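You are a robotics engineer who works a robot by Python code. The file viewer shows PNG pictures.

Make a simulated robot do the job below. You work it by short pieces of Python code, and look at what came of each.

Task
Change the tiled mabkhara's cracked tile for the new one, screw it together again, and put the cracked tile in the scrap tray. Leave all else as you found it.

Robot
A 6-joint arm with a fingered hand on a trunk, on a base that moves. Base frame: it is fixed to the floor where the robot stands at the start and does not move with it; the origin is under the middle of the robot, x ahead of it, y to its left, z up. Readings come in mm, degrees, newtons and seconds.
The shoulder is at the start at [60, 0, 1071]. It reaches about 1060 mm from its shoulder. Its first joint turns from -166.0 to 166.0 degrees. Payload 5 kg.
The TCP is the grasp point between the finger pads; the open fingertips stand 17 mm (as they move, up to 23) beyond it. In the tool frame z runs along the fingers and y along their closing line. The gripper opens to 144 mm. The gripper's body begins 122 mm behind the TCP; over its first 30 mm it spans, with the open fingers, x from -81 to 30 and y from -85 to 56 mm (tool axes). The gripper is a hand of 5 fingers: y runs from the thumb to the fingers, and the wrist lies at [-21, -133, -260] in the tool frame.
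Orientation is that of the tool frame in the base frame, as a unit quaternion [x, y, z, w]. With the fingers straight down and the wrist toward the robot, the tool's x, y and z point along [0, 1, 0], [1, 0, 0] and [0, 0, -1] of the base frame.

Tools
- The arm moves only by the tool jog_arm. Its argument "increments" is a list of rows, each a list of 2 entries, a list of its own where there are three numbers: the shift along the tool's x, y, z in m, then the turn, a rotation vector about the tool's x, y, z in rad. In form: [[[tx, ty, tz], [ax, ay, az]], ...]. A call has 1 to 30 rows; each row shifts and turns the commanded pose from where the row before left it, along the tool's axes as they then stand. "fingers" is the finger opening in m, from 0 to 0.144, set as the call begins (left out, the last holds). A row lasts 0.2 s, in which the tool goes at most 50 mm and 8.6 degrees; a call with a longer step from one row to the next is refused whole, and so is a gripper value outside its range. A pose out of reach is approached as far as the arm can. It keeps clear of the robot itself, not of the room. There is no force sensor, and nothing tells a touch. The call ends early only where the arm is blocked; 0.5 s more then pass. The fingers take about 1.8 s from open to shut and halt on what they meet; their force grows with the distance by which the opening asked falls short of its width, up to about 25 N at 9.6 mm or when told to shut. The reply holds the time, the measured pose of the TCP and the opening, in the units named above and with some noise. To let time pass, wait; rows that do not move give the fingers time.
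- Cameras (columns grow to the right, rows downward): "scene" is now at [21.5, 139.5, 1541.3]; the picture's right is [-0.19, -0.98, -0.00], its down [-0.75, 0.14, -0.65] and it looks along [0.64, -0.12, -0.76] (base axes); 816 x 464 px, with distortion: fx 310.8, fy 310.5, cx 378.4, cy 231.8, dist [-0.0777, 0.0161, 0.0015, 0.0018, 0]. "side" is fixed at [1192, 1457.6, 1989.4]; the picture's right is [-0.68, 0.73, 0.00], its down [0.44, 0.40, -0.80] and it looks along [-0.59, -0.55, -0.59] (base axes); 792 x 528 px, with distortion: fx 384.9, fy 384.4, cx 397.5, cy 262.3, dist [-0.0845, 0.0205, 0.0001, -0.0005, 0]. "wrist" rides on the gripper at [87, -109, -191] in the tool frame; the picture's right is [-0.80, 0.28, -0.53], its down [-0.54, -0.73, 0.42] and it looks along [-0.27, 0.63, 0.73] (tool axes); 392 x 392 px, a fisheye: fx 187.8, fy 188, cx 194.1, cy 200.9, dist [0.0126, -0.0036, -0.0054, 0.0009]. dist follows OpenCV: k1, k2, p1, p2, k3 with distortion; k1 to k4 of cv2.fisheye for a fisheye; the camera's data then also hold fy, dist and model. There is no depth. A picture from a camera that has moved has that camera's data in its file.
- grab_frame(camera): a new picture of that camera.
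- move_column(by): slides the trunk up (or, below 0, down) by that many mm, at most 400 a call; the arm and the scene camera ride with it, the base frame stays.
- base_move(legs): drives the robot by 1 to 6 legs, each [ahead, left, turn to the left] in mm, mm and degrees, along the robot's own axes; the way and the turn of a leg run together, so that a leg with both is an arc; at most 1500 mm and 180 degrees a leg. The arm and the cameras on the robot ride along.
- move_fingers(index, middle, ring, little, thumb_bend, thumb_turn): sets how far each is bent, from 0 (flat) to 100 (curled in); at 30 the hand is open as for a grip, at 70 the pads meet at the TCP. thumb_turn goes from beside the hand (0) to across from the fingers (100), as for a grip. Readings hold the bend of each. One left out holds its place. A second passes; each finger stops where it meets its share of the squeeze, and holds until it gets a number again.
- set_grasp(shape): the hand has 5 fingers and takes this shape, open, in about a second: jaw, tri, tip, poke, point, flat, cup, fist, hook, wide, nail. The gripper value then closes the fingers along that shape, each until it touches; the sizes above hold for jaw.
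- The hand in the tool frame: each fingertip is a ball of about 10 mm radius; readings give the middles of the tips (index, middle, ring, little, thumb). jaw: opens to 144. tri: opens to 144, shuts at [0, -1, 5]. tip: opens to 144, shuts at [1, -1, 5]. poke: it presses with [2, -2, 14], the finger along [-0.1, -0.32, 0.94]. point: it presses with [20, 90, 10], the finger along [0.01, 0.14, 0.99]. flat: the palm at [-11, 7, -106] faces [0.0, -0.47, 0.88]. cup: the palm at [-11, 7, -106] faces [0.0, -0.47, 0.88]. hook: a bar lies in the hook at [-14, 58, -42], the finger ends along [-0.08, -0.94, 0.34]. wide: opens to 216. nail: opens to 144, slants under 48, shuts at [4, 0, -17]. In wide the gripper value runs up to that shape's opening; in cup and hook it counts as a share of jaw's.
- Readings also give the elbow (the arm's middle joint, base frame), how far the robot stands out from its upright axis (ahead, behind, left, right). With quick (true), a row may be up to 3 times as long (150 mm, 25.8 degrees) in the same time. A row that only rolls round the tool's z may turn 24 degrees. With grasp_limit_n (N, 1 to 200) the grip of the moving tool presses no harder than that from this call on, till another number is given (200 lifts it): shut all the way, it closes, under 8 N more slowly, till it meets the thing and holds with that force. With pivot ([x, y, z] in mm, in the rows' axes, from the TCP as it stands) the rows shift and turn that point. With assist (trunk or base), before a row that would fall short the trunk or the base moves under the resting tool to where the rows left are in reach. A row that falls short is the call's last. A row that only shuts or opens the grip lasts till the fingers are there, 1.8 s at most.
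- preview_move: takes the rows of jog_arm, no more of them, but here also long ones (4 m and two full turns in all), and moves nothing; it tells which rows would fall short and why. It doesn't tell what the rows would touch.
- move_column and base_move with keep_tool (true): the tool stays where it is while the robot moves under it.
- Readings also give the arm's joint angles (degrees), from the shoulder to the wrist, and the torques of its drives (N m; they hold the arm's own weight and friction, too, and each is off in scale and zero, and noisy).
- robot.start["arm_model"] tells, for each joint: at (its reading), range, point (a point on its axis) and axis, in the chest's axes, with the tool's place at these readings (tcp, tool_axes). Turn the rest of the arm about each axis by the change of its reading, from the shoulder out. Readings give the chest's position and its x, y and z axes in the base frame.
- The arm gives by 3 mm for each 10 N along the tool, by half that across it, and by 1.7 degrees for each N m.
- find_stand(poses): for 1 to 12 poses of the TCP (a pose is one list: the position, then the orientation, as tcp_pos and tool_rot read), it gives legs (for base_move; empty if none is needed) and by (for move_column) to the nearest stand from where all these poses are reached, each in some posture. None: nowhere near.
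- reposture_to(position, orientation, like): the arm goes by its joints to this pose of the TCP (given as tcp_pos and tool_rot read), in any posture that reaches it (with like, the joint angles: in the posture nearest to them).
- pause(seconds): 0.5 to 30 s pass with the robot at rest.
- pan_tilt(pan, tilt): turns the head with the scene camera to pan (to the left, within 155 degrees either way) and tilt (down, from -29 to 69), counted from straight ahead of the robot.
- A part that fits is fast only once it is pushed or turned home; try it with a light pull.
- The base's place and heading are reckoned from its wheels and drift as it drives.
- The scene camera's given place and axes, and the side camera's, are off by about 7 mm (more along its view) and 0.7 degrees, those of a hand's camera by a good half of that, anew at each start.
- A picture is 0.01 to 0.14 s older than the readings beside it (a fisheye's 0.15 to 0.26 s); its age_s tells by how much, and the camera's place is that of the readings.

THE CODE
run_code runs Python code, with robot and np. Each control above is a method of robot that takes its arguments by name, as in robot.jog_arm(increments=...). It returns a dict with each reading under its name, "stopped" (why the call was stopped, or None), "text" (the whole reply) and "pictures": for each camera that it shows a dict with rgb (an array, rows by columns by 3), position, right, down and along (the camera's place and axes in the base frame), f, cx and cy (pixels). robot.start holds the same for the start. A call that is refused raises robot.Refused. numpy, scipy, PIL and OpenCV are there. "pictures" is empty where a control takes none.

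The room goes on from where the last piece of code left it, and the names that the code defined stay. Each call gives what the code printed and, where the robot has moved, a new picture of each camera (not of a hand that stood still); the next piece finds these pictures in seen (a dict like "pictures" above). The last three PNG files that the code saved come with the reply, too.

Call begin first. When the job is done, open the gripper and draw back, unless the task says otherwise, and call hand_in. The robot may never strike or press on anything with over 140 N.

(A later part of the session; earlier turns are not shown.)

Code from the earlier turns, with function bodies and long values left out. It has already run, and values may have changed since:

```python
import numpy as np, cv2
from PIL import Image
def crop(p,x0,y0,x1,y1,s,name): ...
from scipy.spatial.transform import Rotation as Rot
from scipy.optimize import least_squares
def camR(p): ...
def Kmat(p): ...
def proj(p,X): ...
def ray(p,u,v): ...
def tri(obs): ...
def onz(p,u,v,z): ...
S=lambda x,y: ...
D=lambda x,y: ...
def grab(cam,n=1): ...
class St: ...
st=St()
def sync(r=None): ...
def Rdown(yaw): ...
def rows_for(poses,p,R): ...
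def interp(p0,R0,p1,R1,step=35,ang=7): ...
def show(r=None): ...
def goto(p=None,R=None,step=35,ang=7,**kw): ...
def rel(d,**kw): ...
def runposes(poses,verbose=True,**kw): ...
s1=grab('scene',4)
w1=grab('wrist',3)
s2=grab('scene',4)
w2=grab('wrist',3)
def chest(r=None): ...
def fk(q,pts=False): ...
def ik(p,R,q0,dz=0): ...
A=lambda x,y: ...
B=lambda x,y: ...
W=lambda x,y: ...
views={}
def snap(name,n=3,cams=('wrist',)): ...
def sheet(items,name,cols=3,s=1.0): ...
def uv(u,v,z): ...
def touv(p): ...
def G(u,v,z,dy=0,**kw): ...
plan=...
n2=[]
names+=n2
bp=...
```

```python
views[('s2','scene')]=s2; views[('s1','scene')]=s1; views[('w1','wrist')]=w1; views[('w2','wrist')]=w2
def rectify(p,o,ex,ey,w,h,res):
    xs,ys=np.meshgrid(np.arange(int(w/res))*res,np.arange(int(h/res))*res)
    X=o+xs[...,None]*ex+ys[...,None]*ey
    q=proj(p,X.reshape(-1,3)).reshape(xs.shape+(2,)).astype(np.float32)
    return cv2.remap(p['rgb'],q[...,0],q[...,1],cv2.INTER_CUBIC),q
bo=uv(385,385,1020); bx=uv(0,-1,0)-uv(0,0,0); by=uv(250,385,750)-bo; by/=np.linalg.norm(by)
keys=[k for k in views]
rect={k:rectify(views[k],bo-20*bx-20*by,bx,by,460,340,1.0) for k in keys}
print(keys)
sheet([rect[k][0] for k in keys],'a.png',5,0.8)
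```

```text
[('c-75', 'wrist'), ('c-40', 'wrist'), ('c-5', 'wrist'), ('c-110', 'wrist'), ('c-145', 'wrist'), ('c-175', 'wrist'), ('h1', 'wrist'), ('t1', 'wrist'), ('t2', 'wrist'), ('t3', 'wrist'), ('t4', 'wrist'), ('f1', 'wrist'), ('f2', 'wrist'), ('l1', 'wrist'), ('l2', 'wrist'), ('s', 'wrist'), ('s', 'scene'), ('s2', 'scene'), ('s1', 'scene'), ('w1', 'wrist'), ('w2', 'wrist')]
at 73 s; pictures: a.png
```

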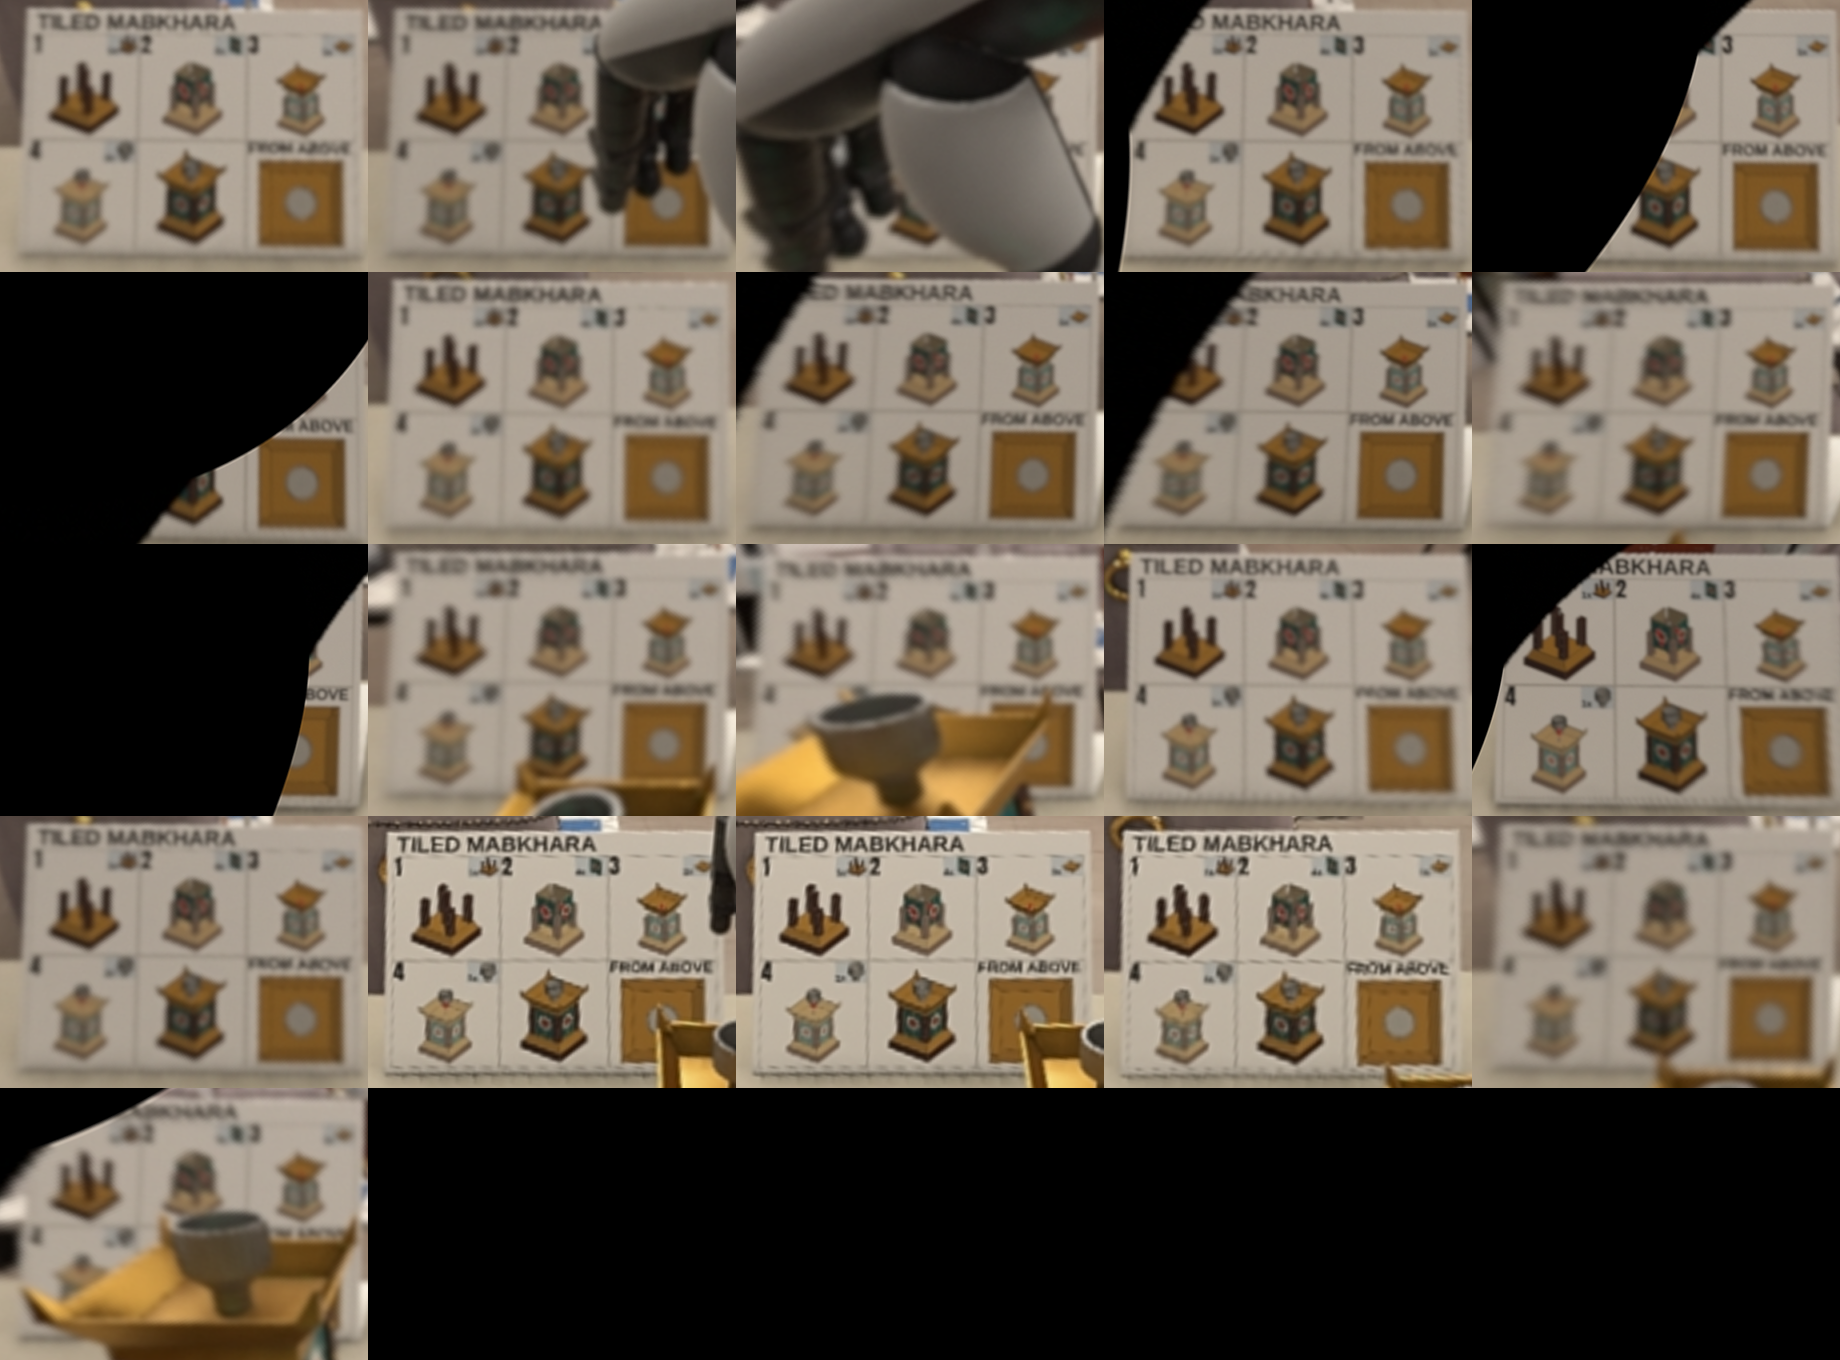

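```python
def corr(p,d):
    R=camR(p); q=dict(p); q['position']=p['position']+R.T@d[:3]
    R2=Rot.from_rotvec(np.radians(d[3:6])).as_matrix()@R
    q['right'],q['down'],q['along']=R2; return q
CAL={'wrist':np.zeros(6),'scene':np.zeros(6),'side':np.zeros(6)}
def V(k): return corr(views[k],CAL[k[1]])
def subpk(m):
    y,x=np.unravel_index(m.argmax(),m.shape)
    if not(0<x<m.shape[1]-1 and 0<y<m.shape[0]-1): return None
    f=lambda a,b,c:0.5*(a-c)/(a-2*b+c)
    return x+f(*m[y,x-1:x+2]),y+f(*m[y-1:y+2,x]),m[y,x]
pcs=[(105,120,50,48),(240,120,45,48),(376,122,42,48),(101,255,42,48),(238,246,48,56),(376,254,58,56),(160,58,28,20),(295,58,28,20),(410,60,22,18),(150,190,24,18),(100,26,45,13),(240,26,45,13),(47,190,16,20),(48,58,16,20)]
def boardobs(keys,S=14):
    rect={k:rectify(V(k),bo-20*bx-20*by,bx,by,460,340,1.0) for k in keys}
    ref=rect[('s','wrist')][0].astype(np.float32); obs=[]
    for k in keys:
        im=rect[k][0].astype(np.float32); q=rect[k][1]
        if k[1]=='scene': im=cv2.GaussianBlur(im,(0,0),2)
        im=cv2.copyMakeBorder(im,S,S,S,S,cv2.BORDER_REPLICATE)
        for j,(x,y,a,b) in enumerate(pcs):
            m=cv2.matchTemplate(im[y-b:y+b+1+2*S,x-a:x+a+1+2*S],ref[y-b:y+b+1,x-a:x+a+1],cv2.TM_CCOEFF_NORMED)
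            s=subpk(m)
            if s and s[2]>0.92:
                X=bo+(x+s[0]-S-20)*bx+(y+s[1]-S-20)*by
                obs.append((k,j,proj(V(k),X)[0]))
    return obs
def BA(obs,X0,pervw=True):
    ks=sorted(set(o[0] for o in obs)); js=sorted(set(o[1] for o in obs),key=str); nk=len(ks)
    byk={k:([js.index(o[1]) for o in obs if o[0]==k],np.array([o[2] for o in obs if o[0]==k])) for k in ks}
    def f(x,raw=False):
        c={'wrist':x[:6],'scene':x[6:12]};e=x[12:12+6*nk].reshape(nk,6);X=x[12+6*nk:].reshape(-1,3);r=[]
        for i,k in enumerate(ks):
            r.append((proj(corr(views[k],c[k[1]]+e[i]),X[byk[k][0]])-byk[k][1]).ravel()/0.25)
        if raw: return np.concatenate(r)*.25
        return np.r_[np.concatenate(r),x[:3]/3,x[3:6]/.4,x[6:9]/6,x[9:12]/.7,(e[:,:3]/.5).ravel(),(e[:,3:]/.08).ravel()]
    x0=np.r_[CAL['wrist'],CAL['scene'],np.zeros(6*nk),np.array([X0[j] for j in js]).ravel()]
    s=least_squares(f,x0,loss='soft_l1',x_scale='jac',max_nfev=25)
    cov=np.linalg.inv(s.jac.T@s.jac); sd=np.sqrt(np.diag(cov))
    with np.printoptions(precision=2):
        print('rms',np.sqrt(np.mean(f(s.x,True)**2)),len(obs));print(s.x[:6],sd[:6]);print(s.x[6:12],sd[6:12])
        print('perview rms',np.sqrt((s.x[12:12+6*nk].reshape(nk,6)**2).mean(0)))
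    CAL['wrist']=s.x[:6];CAL['scene']=s.x[6:12]
    return dict(zip(js,s.x[12+6*nk:].reshape(-1,3))),dict(zip(ks,s.x[12:12+6*nk].reshape(nk,6)))
for it in range(2):
    obs=boardobs(keys)
    X0={j:bo+(x-20)*bx+(y-20)*by for j,(x,y,a,b) in enumerate(pcs)}
    Xs,E=BA(obs,X0)
    A_=np.array([[1,pcs[j][0]-20,pcs[j][1]-20] for j in Xs]);sol=np.linalg.lstsq(A_,np.array(list(Xs.values())),rcond=None)[0]
    bo,bx,by=sol; print(touv(bo),np.linalg.norm(bx),np.linalg.norm(by),np.degrees(np.arctan2(bx[1],bx[0])),bx[2])
```

```text
rms 0.05574112103420333 197
[-3.51  2.64 -2.1  -0.21 -0.19  0.19] [2.22 1.77 2.75 0.1  0.1  0.1 ]
[ 5.14 -1.29 -4.32 -0.12 -0.01 -0.3 ] [5.01 4.94 3.   0.28 0.29 0.14]
perview rms [0.19 0.14 0.1  0.05 0.04 0.03]
[ 385.3  388.6 1015. ] 0.9979104203743128 0.9854330359846637 -165.24899498333403 0.009479700723499573
rms 0.04835914044148747 194
[-3.66  2.64 -1.96 -0.19 -0.21  0.19] [2.22 1.76 2.72 0.1  0.1  0.1 ]
[ 5.27 -1.69 -4.2  -0.09 -0.02 -0.29] [5.1  5.01 2.97 0.28 0.3  0.14]
perview rms [0.18 0.13 0.1  0.04 0.04 0.03]
[ 385.1  388.8 1013.8] 0.9988514181928231 0.9855755027995788 -165.24570491534024 0.01030852838631685
at 73 s; pictures: none, as the robot has not moved
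```

```python
def topview(p,u,v,z,half,res):
    # image: right = -v, down = -u  (as the robot sees it)
    o=uv(u+half,v+half,z); ex=uv(0,-1,0)-uv(0,0,0); ey=uv(-1,0,0)-uv(0,0,0)
    return rectify(p,o,ex,ey,2*half,2*half,res)[0]
def lab(im,t):
    im=im.copy(); cv2.putText(im,str(t),(3,14),0,0.5,(255,0,255),1); return im
sheet([lab(topview(V(k),0,0,960,45,0.4),k[0]) for k in keys],'a.png',7)
sheet([lab(topview(V(k),0,0,754,130,0.8),k[0]) for k in keys],'b.png',6)
```

```text
at 73 s; pictures: a.png, b.png
```

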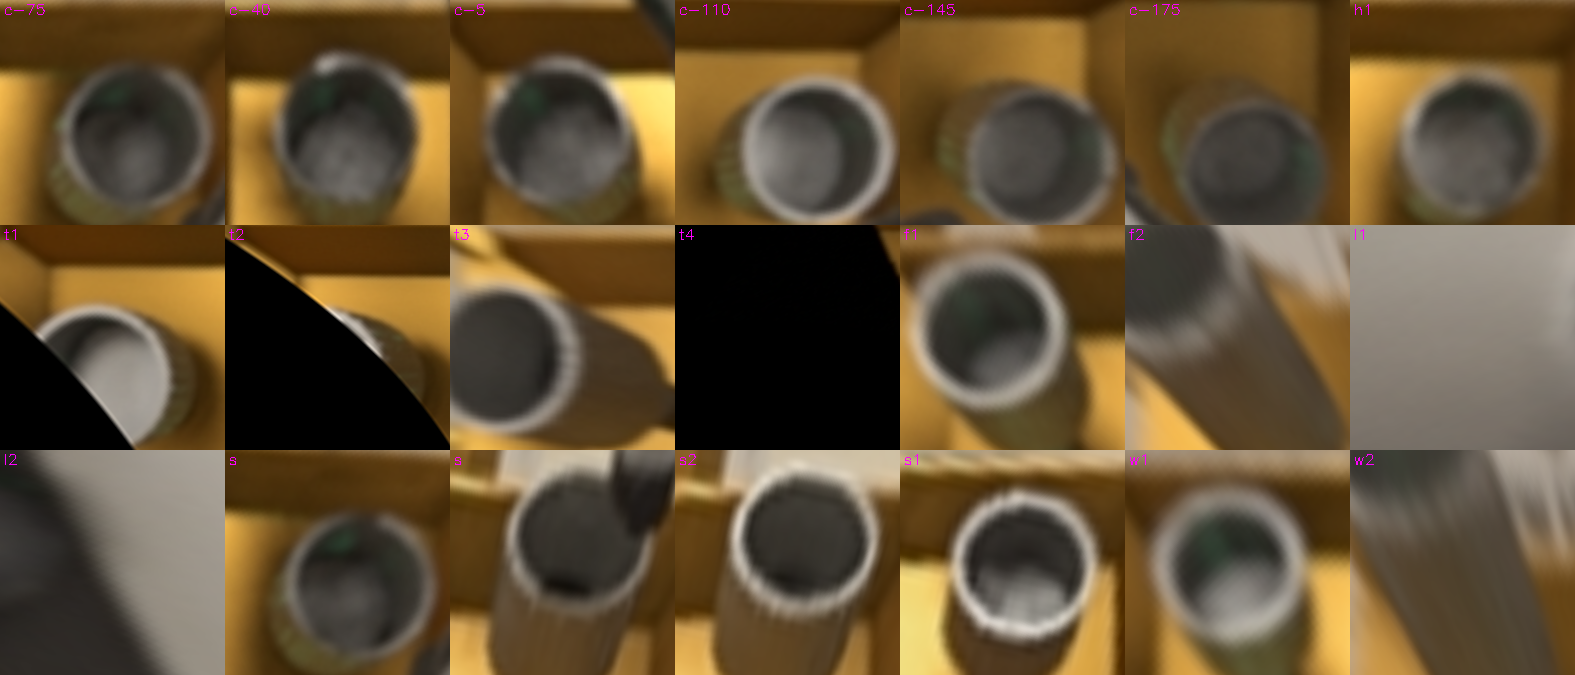

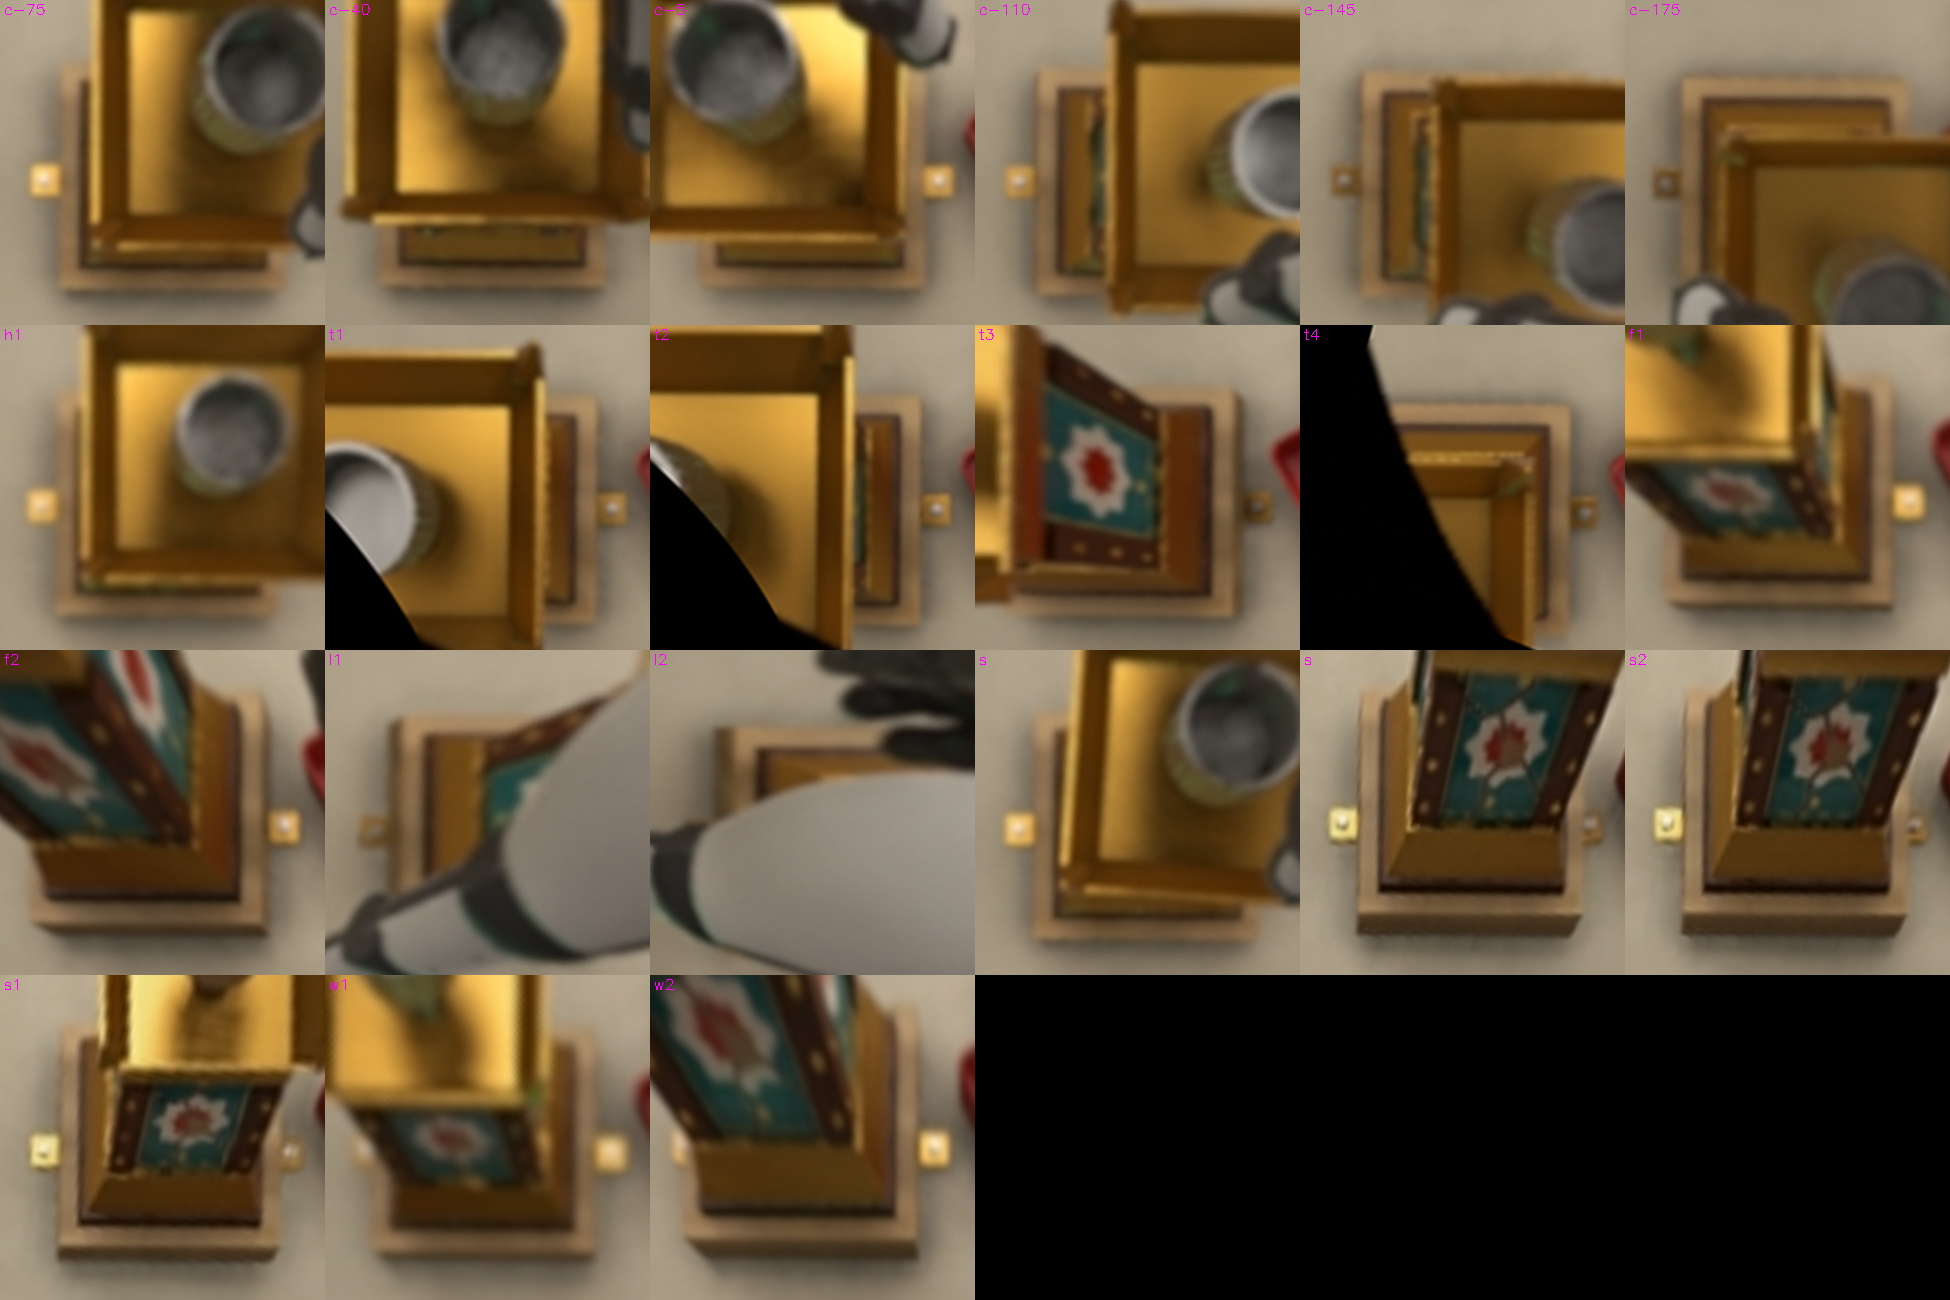

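```python
from scipy.ndimage import map_coordinates, gaussian_filter
def ringfit(p,u,v,z,r0=27.5,half=50,res=0.4,draw=None):
    im=topview(p,u,v,z,half,res); b=gaussian_filter(im[...,2].astype(float),1.5); c0=half/res
    th=np.linspace(0,2*np.pi,90,endpoint=False)
    def score(cx,cy,r):
        f=lambda rr:map_coordinates(b,[cy+rr/res*np.sin(th),cx+rr/res*np.cos(th)],order=1,mode='nearest')
        m=f(r);return np.sum(np.sqrt(np.clip(np.minimum(m-f(r-4),m-f(r+4)),0,None)))
    best=max(((score(c0+i,c0+j,r0),i,j) for i in range(-30,31,3) for j in range(-30,31,3)))
    from scipy.optimize import minimize
    s=minimize(lambda x:-score(*x),[c0+best[1],c0+best[2],r0],method='Nelder-Mead',options=dict(initial_simplex=np.array([c0+best[1],c0+best[2],r0])+np.r_[np.zeros((1,3)),np.diag([2,2,.7])]))
    cx,cy,r=s.x
    cv2.circle(im,(int(cx*16),int(cy*16)),int(r/res*16),(255,0,0),1,cv2.LINE_AA,4)
    return np.array([u+half-cy*res,v+half-cx*res,z]),r,im
rk=[k for k in keys if k[0] in('c-75','c-40','c-5','c-110','c-145','c-175','h1','t3','f1','s2','s1','w1') or k==('s','wrist')]
ims=[];robs=[]
for k in rk:
    c,r,im=ringfit(V(k),-14,-4,978); ims.append(lab(im,k[0])); robs.append((k,'cup',proj(V(k),uv(*c))[0])); print(k,c,round(r,1))
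sheet(ims,'a.png',7)
def blob(p,u,v,z,half=9,res=0.25):
    im=topview(p,u,v,z,half,res); b=im[...,2].astype(float)
    d=gaussian_filter(b,2/res)-gaussian_filter(b,4/res); m=int(3/res); s=subpk(d[m:-m,m:-m])
    if s is None: return None
    return np.array([u+half-(s[1]+m)*res,v+half-(s[0]+m)*res,z]),s[2]
sobs=[]
for nm,(u,v),ns in [('sL',(-15,95),['c-75','c-110','c-145','c-175','h1','s','s2','s1']),('sR',(-15,-99),['c-5','t1','t2','t3','t4','f1','f2','w2'])]:
    for k in keys:
        if k[0] in ns:
            b=blob(V(k),u,v,754); print(nm,k,b)
            if b: sobs.append((k,nm,proj(V(k),uv(*b[0]))[0]))
```

```text
('c-75', 'wrist') [-16.7  -2.2 978. ] 25.4
('c-40', 'wrist') [-17.7  -4.4 978. ] 26.7
('c-5', 'wrist') [-15.5  -3.7 978. ] 25.3
('c-110', 'wrist') [-16.9  -1.6 978. ] 25.4
('c-145', 'wrist') [-14.6  -1.1 978. ] 25.2
('c-175', 'wrist') [-14.6   1.2 978. ] 24.5
('h1', 'wrist') [-15.9   0.  978. ] 25.3
('t3', 'wrist') [-15.9  -3.3 978. ] 26.1
('f1', 'wrist') [-14.7  -0.3 978. ] 25.6
('s', 'wrist') [-16.  -2. 978.] 25.5
('s2', 'scene') [-17.9   0.8 978. ] 26.2
('s1', 'scene') [-17.3  -0.1 978. ] 25.4
('w1', 'wrist') [-16.5  -2.9 978. ] 24.9
sL ('c-75', 'wrist') (array([-12.5,  95.3, 754. ]), np.float64(22.846976099913377))
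sL ('c-110', 'wrist') (array([-14.3,  95.3, 754. ]), np.float64(23.89519679708431))
sL ('c-145', 'wrist') (array([-13.2,  95.1, 754. ]), np.float64(19.517344347947784))
sL ('c-175', 'wrist') (array([-16.2,  97.7, 754. ]), np.float64(13.319144498440522))
sL ('h1', 'wrist') (array([-13.2,  97.7, 754. ]), np.float64(13.644212519287521))
sL ('s', 'wrist') (array([-12.2,  95.8, 754. ]), np.float64(20.738823775251916))
sL ('s', 'scene') None
sL ('s2', 'scene') None
sL ('s1', 'scene') None
sR ('c-5', 'wrist') (array([ -13.6, -100.5,  754. ]), np.float64(26.835161496718754))
sR ('t1', 'wrist') (array([-15.6, -99.7, 754. ]), np.float64(25.814900423998722))
sR ('t2', 'wrist') (array([-16.3, -99.1, 754. ]), np.float64(30.73906813559323))
sR ('t3', 'wrist') (array([-14.4, -96.2, 754. ]), np.float64(11.23518433488102))
sR ('t4', 'wrist') (array([-19.3, -98.3, 754. ]), np.float64(16.917907877303364))
sR ('f1', 'wrist') (array([ -9.3, -97.4, 754. ]), np.float64(15.151722635338444))
sR ('f2', 'wrist') (array([ -9.5, -97.9, 754. ]), np.float64(23.587837694252073))
sR ('w2', 'wrist') None
at 73 s; pictures: a.png
```

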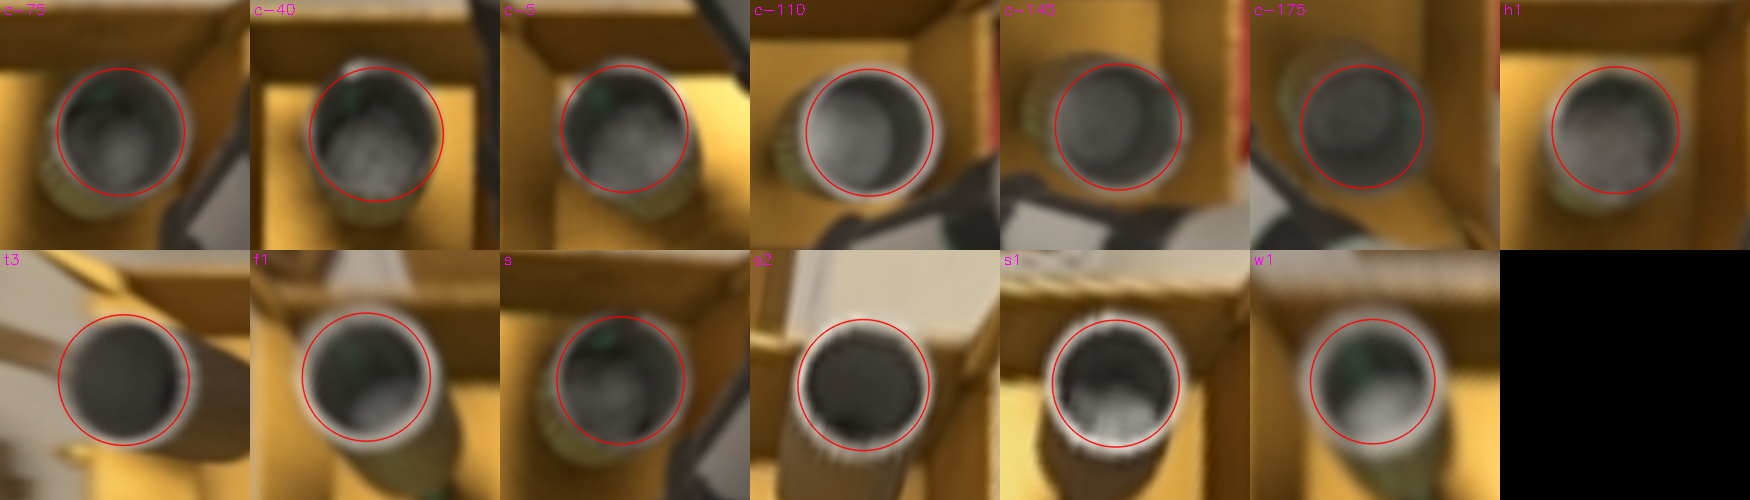

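```python
def BA(obs,X0):
    ks=sorted(set(o[0] for o in obs)); js=sorted(set(o[1] for o in obs),key=str); nk=len(ks)
    byk={k:([js.index(o[1]) for o in obs if o[0]==k],np.array([o[2] for o in obs if o[0]==k]),np.array([[0.4 if isinstance(o[1],str) else 0.1] for o in obs if o[0]==k])) for k in ks}
    def f(x,raw=False):
        c={'wrist':x[:6],'scene':x[6:12]};e=x[12:12+6*nk].reshape(nk,6);X=x[12+6*nk:].reshape(-1,3);r=[]
        for i,k in enumerate(ks):
            r.append(((proj(corr(views[k],c[k[1]]+e[i]),X[byk[k][0]])-byk[k][1])/byk[k][2]).ravel())
        if raw: return np.concatenate(r)
        return np.r_[np.concatenate(r),x[:3]/3,x[3:6]/.4,x[6:9]/6,x[9:12]/.7,(e[:,:3]/.6).ravel(),(e[:,3:]/.08).ravel()]
    x0=np.r_[CAL['wrist'],CAL['scene'],np.zeros(6*nk),np.array([X0[j] for j in js]).ravel()]
    s=least_squares(f,x0,loss='soft_l1',x_scale='jac',max_nfev=25)
    cov=np.linalg.inv(s.jac.T@s.jac); sd=np.sqrt(np.diag(cov))
    with np.printoptions(precision=2):
        print('rms',np.sqrt(np.mean(f(s.x,True)**2)),len(obs));print(s.x[:6],sd[:6]);print(s.x[6:12],sd[6:12])
        print('perview rms',np.sqrt((s.x[12:12+6*nk].reshape(nk,6)**2).mean(0)))
    CAL['wrist']=s.x[:6];CAL['scene']=s.x[6:12]
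    return dict(zip(js,s.x[12+6*nk:].reshape(-1,3))),dict(zip(ks,s.x[12:12+6*nk].reshape(nk,6)))
X0=dict(Xs); X0.update(cup=uv(-16,-2,978),sL=uv(-15,95,754),sR=uv(-15,-99,754))
Xs,E=BA(obs+robs+sobs,X0)
for n in ['cup','sL','sR']: print(n,touv(Xs[n]),Xs[n])
def V(k): return corr(views[k],CAL[k[1]]+(E[k] if k in E else 0))
d=Xs['sL']-Xs['sR']; print(np.degrees(np.arctan2(d[1],d[0])))
```

```text
rms 0.40983325479937255 220
[-2.95  1.55 -1.59 -0.21 -0.21  0.21] [1.79 1.44 2.29 0.07 0.08 0.08]
[10.21 -5.14 -1.17  0.01  0.28 -0.21] [2.44 3.29 2.26 0.14 0.15 0.09]
perview rms [0.36 0.36 0.35 0.04 0.04 0.04]
cup [-15.2  -1.9 978.5] [697.2 -45.8 978.5]
sL [-13.5  95.4 763.8] [791.7 -22.3 763.8]
sR [-14.9 -99.  764.5] [603.5 -71.2 764.5]
14.56645605538284
at 73 s; pictures: none, as the robot has not moved
```

```python
st.O=np.array([697.4,-46.2,0]); st.yaw=-75.3
def persp(p,target,half,n=900):
    # virtual upright pinhole view from the camera centre, looking at target (uv coords); half = half-size in mm at the target
    T=uv(*target); a=T-p['position']; dist=np.linalg.norm(a); a/=dist
    rt=np.cross(a,[0,0,1.]); 
    if np.linalg.norm(rt)<0.05: rt=uv(0,-1,0)-uv(0,0,0); rt-=a*(rt@a)
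    rt/=np.linalg.norm(rt); dn=np.cross(a,rt); res=2*half/n
    im=rectify(p,T-half*rt-half*dn,rt,dn,2*half+1e-6,2*half+1e-6,res)[0]
    return dict(position=p['position'],right=rt,down=dn,along=a,f=dist/res,fy=dist/res,cx=n/2,cy=n/2,dist=np.zeros(5),model='radial',rgb=im)
pa=persp(V(('t3','wrist')),(0,0,880),140); pb=persp(V(('f2','wrist')),(0,0,880),140); pc=persp(V(('s2','scene')),(0,0,880),140); pd=persp(V(('w2','wrist')),(0,0,880),140)
sheet([pa['rgb'],pb['rgb'],pc['rgb'],pd['rgb']],'a.png',2)
```

```text
at 73 s; pictures: a.png
```

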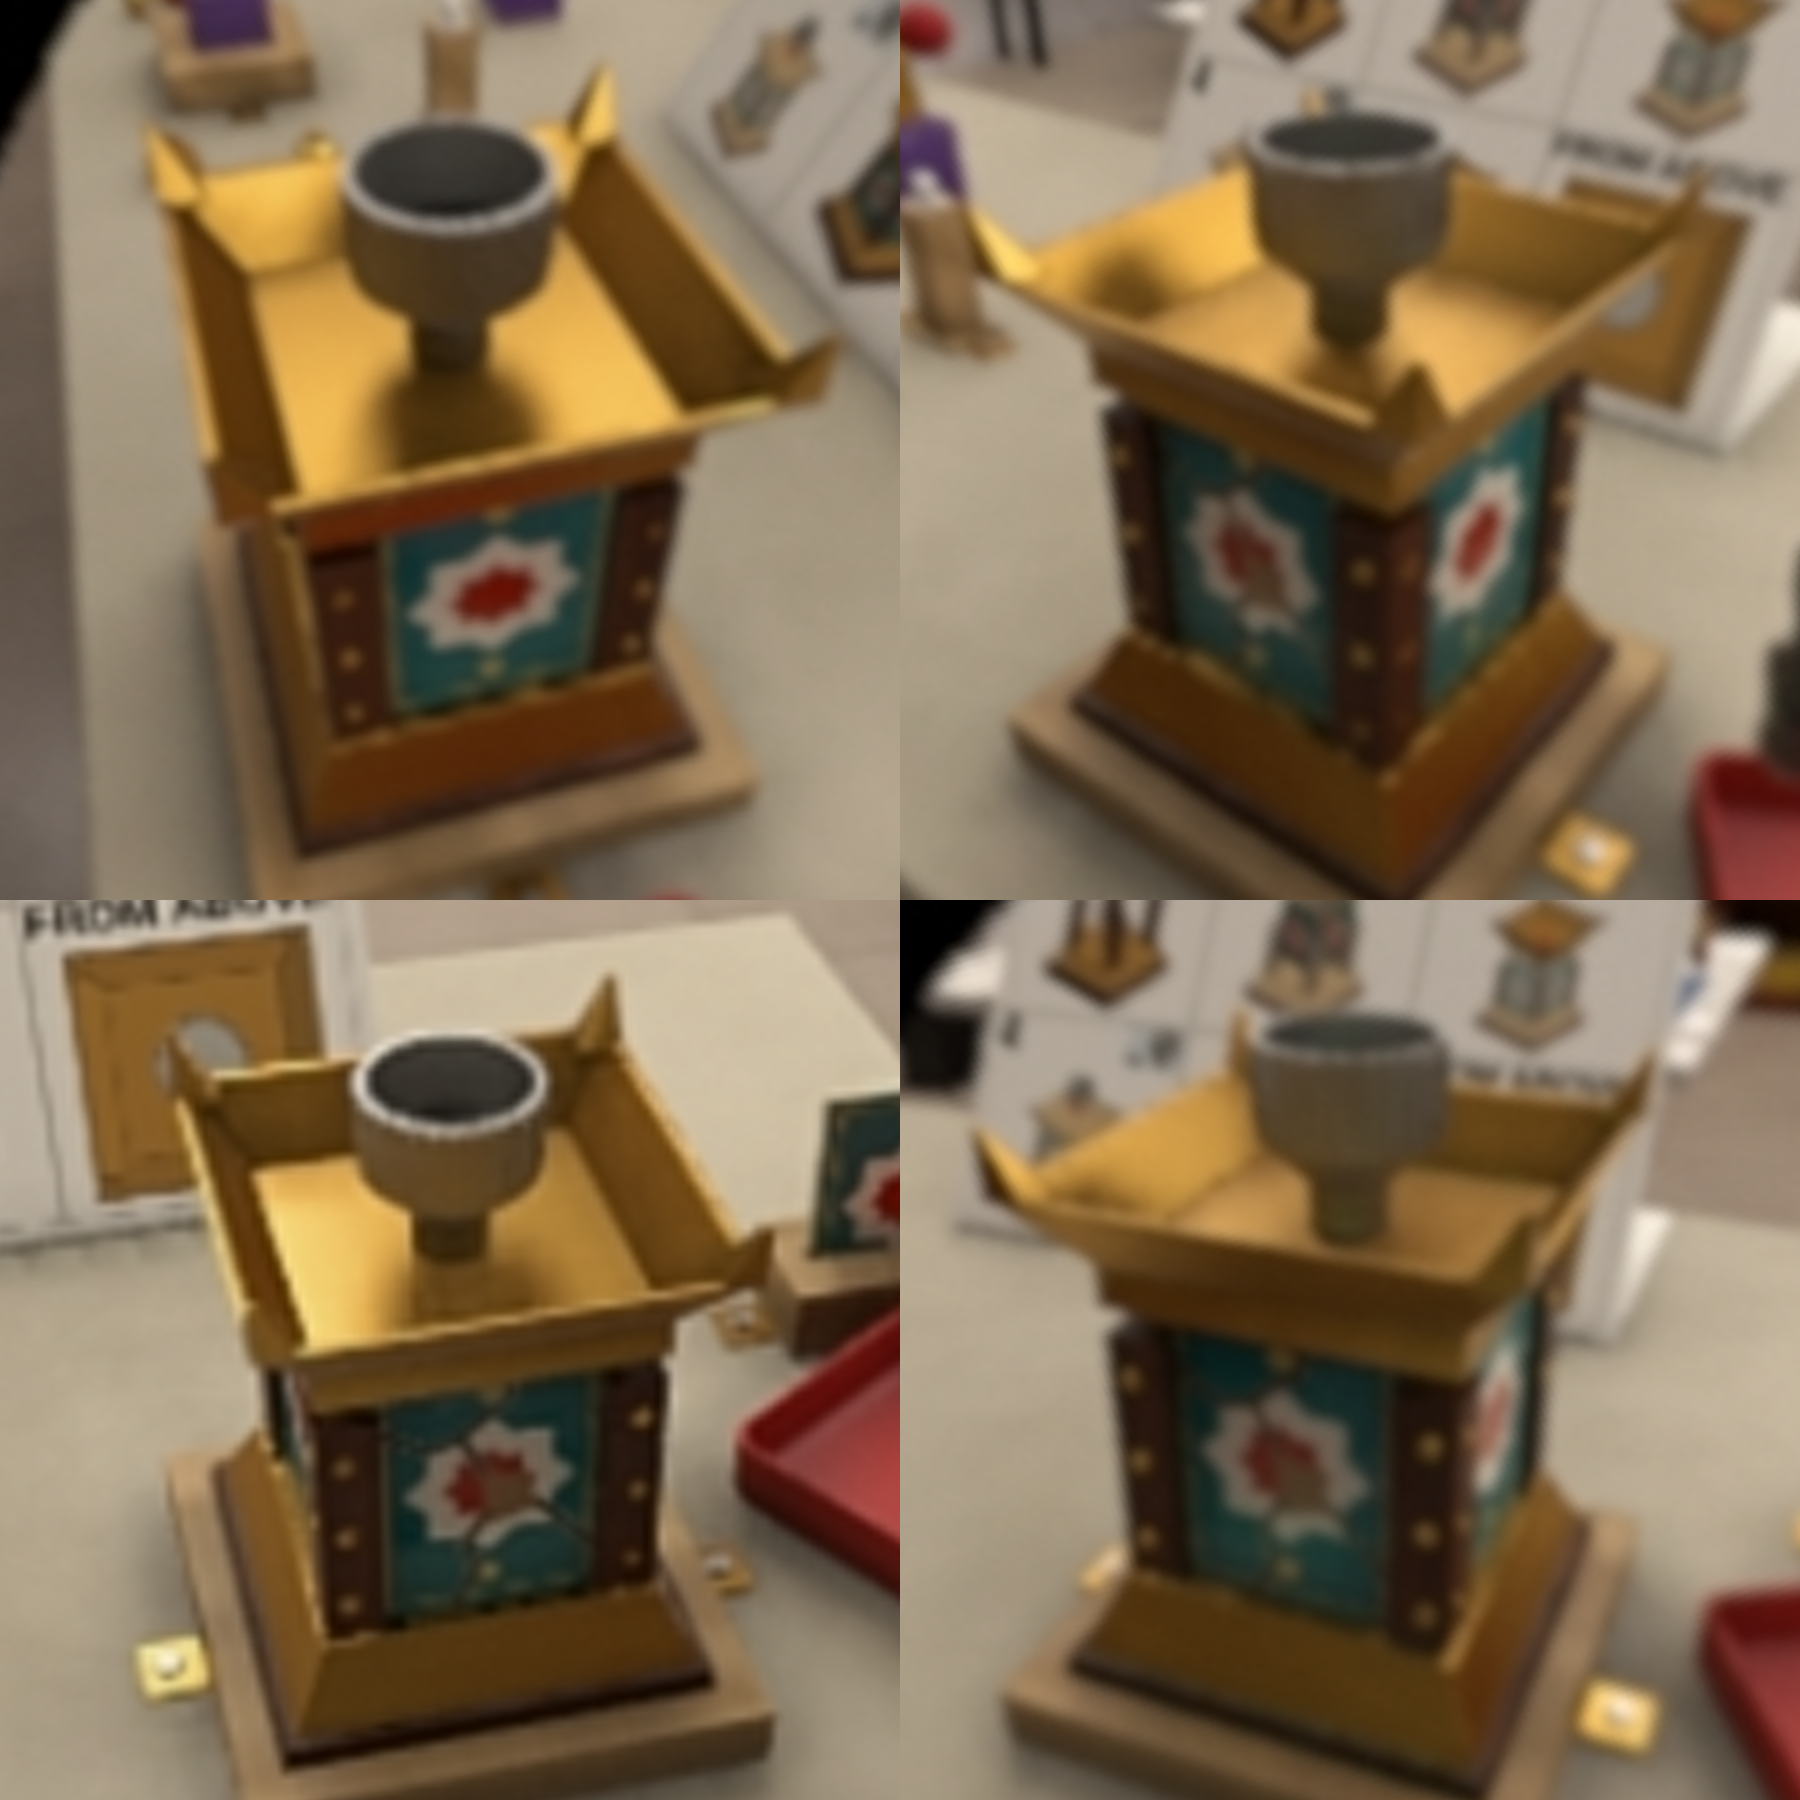

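```python
a=lambda x,y:(pa,x,y); b=lambda x,y:(pb,x-900,y); c=lambda x,y:(pc,x,y-900); d=lambda x,y:(pd,x-900,y-900)
def T(n,*o):
    X,e=tri(o); print(n,touv(X),np.abs(e).max()); return touv(X)
T('horn FL',a(148,125),b(968,205),c(245,1302),d(975,1128))
T('horn BL',a(606,62),c(172,1035),d(1240,1012))
T('horn BR',a(838,338),b(1706,168),c(612,975),d(1655,1048))
T('horn FR',b(1420,362),c(773,1230),d(1530,1210))
T('plate bottom FR',a(308,555),b(1397,517),c(672,1352),d(1465,1378))
T('plate bottom FL',b(1095,378),c(310,1412),d(1100,1302))
T('floor FL',a(252,275),c(305,1345))
T('floor BR',a(680,412),c(560,1127),b(1565,312))
T('post FL top',b(1102,408),d(1108,1330))
T('jig FR top',a(255,875),c(773,1715))
T('jig FL top',b(1010,722),d(1005,1697),c(240,1800))
T('jig BR top',a(757,775),b(1668,655),d(1637,1520))
T('stud FR1',b(1362,571),c(641,1416),d(1430,1445))
T('stud FR3',b(1360,730),c(632,1557),d(1423,1615))
T('stud FL1',b(1120,457),c(343,1468),d(1131,1377))
T('stud FL3',b(1140,603),c(350,1603),d(1148,1538))
T('dot top',b(1247,459),c(492,1393),d(1281,1358))
T('dot bot',b(1255,657),c(490,1569),d(1286,1568))
T('tile BR',b(1335,718),c(590,1590),d(1388,1622))
T('tile BL',b(1178,650),c(388,1622),d(1192,1575))
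T('neck base',a(450,345),b(1350,335),c(451,1242),d(1349,1230))
T('cup low',a(450,262),b(1350,262),c(450,1167),d(1350,1145))
print('cup dia',207*280/900,203*280/900,195*280/900)
```

```text
horn FL [-70.3  72.2 963.8] 2.0
horn BL [ 70.6  70.4 963.3] 4.5
horn BR [ 70.7 -71.3 964.4] 3.3
horn FR [-72.1 -71.2 964.1] 3.0
plate bottom FR [-52.1 -53.4 908.6] 3.2
plate bottom FL [-52.1  53.8 909.9] 3.3
floor FL [-46.6  51.3 924.1] 11.0
floor BR [ 47.7 -46.8 924.1] 7.3
post FL top [-51.8  52.3 901.1] 1.1
jig FR top [-87.1 -78.1 789.2] 15.3
jig FL top [-81.9  85.  779.4] 14.3
jig BR top [ 83.5 -83.9 781.2] 3.5
stud FR1 [-53.5 -44.6 887.9] 1.1
stud FR3 [-54.1 -44.6 831.2] 1.4
stud FL1 [-53.4  45.2 887.7] 3.0
stud FL3 [-53.3  44.7 831.7] 0.9
dot top [-47.7  -0.2 901.3] 1.9
dot bot [-48.9  -0.3 830.7] 1.9
tile BR [-50.  -31.8 820.6] 10.9
tile BL [-50.1  32.3 817.4] 4.1
neck base [ -0.1   0.  920.8] 3.1
cup low [  0.2   0.3 946.6] 13.2
cup dia 64.4 63.15555555555556 60.666666666666664
at 73 s; pictures: none, as the robot has not moved
```

```python
G(0,0,1060,0)
Z=[[[0,0,0],[0,0,0]]]
def fing(w,n=1,**kw):
    r=robot.jog_arm(increments=Z*n,fingers=w/1000,**kw); st.r=r; return r
def tips(r=None):
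    r=r or st.r; print(r['shape'],r['width'],r['bend'],r['fingertips'])
ims=[]
for sh in ['tri','tip','jaw']:
    r=robot.set_grasp(shape=sh); tips(r)
    for w in [100,80,57,30,6]:
        fing(w,2); tips()
        if w in (57,6): ims.append(grab('scene')['rgb'][60:230,320:490])
sheet(ims,'a.png',3,3.5)
```

```text
t 74.1 tcp [697.8, -45.3, 1058.7] err [ 0.4  0.9 -1.3] [-0.3  0.2 -0.2] w 144.1 q [4.4, -10.0, 0.0, 83.6, -21.1, 82.1, -27.6] stop None
tri 142.1 [31.0, 30.0, 93.0, 93.0, 31.0, 97.0] [[10.9, 81.0, 5.8], [-12.4, 81.8, 6.2], [-36.0, -11.0, -72.5], [-51.9, -12.7, -79.5], [1.0, -82.6, 2.2]]
tri 100.7 [42.0, 42.0, 95.0, 96.0, 42.0, 99.0] [[11.6, 60.5, 5.8], [-13.6, 60.3, 5.5], [-35.1, -10.2, -77.8], [-52.0, -11.9, -88.1], [0.0, -60.0, 4.3]]
tri 79.5 [48.0, 48.0, 95.0, 96.0, 48.0, 100.0] [[12.0, 50.2, 6.1], [-13.1, 50.1, 6.1], [-35.1, -10.2, -77.8], [-51.1, -11.6, -88.4], [-0.5, -51.2, 3.5]]
tri 57.2 [54.0, 55.0, 95.0, 96.0, 54.0, 100.0] [[12.2, 39.2, 5.2], [-11.6, 37.5, 5.1], [-35.1, -10.2, -77.8], [-52.1, -12.7, -86.7], [0.3, -39.2, 3.8]]
tri 29.3 [62.0, 63.0, 95.0, 96.0, 62.0, 100.0] [[12.9, 24.0, 5.9], [-13.2, 24.3, 5.1], [-34.5, -9.8, -78.2], [-51.9, -11.1, -87.8], [-0.2, -24.9, 4.3]]
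tri 4.5 [67.0, 69.0, 95.0, 96.0, 69.0, 100.0] [[12.8, 13.3, 5.8], [-11.8, 12.1, 5.1], [-34.9, -10.4, -78.4], [-51.8, -11.4, -87.8], [-0.2, -13.5, 4.1]]
tip 130.4 [31.0, 92.0, 95.0, 96.0, 33.0, 98.0] [[1.3, 81.1, 4.2], [-12.8, -6.9, -64.3], [-34.9, -10.4, -78.4], [-51.8, -11.4, -87.8], [-0.3, -80.5, 3.0]]
tip 98.7 [42.0, 93.0, 95.0, 96.0, 43.0, 99.0] [[-0.5, 59.7, 5.2], [-13.3, -4.7, -67.6], [-34.9, -10.4, -78.4], [-51.8, -11.4, -87.8], [-0.9, -61.3, 4.4]]
tip 79.5 [47.0, 93.0, 95.0, 96.0, 48.0, 100.0] [[0.3, 49.5, 5.5], [-13.3, -4.7, -67.6], [-35.6, -10.6, -79.3], [-51.2, -12.8, -88.2], [0.6, -51.4, 4.0]]
tip 56.4 [54.0, 93.0, 95.0, 96.0, 54.0, 100.0] [[-0.1, 37.7, 5.6], [-13.3, -4.7, -67.6], [-35.6, -10.6, -79.3], [-51.6, -11.6, -87.6], [-1.0, -39.6, 3.9]]
tip 28.9 [61.0, 93.0, 95.0, 96.0, 62.0, 100.0] [[0.7, 25.9, 6.2], [-11.9, -4.8, -66.5], [-34.9, -9.7, -79.2], [-52.1, -12.1, -88.1], [-1.0, -26.9, 4.1]]
tip 3.7 [66.0, 93.0, 95.0, 96.0, 69.0, 100.0] [[1.2, 12.9, 6.6], [-12.4, -5.8, -67.4], [-35.0, -10.9, -77.9], [-52.1, -12.1, -88.1], [-0.1, -13.5, 4.0]]
jaw 134.3 [32.0, 33.0, 34.0, 38.0, 33.0, 100.0] [[8.2, 79.3, 5.3], [-16.2, 77.0, 5.8], [-38.6, 74.1, 2.4], [-61.4, 70.8, -21.8], [0.5, -81.3, 3.0]]
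jaw 98.0 [42.0, 42.0, 42.0, 42.0, 43.0, 99.0] [[8.6, 60.1, 5.0], [-14.9, 59.2, 6.1], [-39.0, 61.1, 0.2], [-59.9, 62.8, -17.9], [-0.5, -61.5, 3.5]]
jaw 78.6 [48.0, 48.0, 48.0, 48.0, 48.0, 100.0] [[7.7, 50.5, 6.4], [-15.2, 49.8, 5.8], [-39.0, 50.7, -0.4], [-60.0, 54.3, -17.4], [0.6, -50.0, 3.8]]
jaw 56.5 [55.0, 54.0, 54.0, 54.0, 54.0, 100.0] [[8.1, 37.8, 4.8], [-15.2, 39.8, 5.7], [-39.4, 38.8, 0.4], [-60.2, 42.4, -17.0], [0.0, -38.7, 4.0]]
jaw 26.7 [62.0, 62.0, 62.0, 61.0, 63.0, 100.0] [[8.1, 23.6, 5.9], [-16.4, 25.7, 5.4], [-39.2, 26.0, -0.2], [-61.4, 29.1, -17.5], [-0.8, -25.9, 4.8]]
jaw 4.7 [70.0, 69.0, 68.0, 68.0, 69.0, 100.0] [[8.3, 11.5, 4.8], [-16.0, 12.2, 4.8], [-39.0, 15.0, 0.0], [-61.3, 16.4, -16.3], [-0.6, -9.9, 2.6]]
at 99 s; pictures: scene, wrist, side, a.png
```

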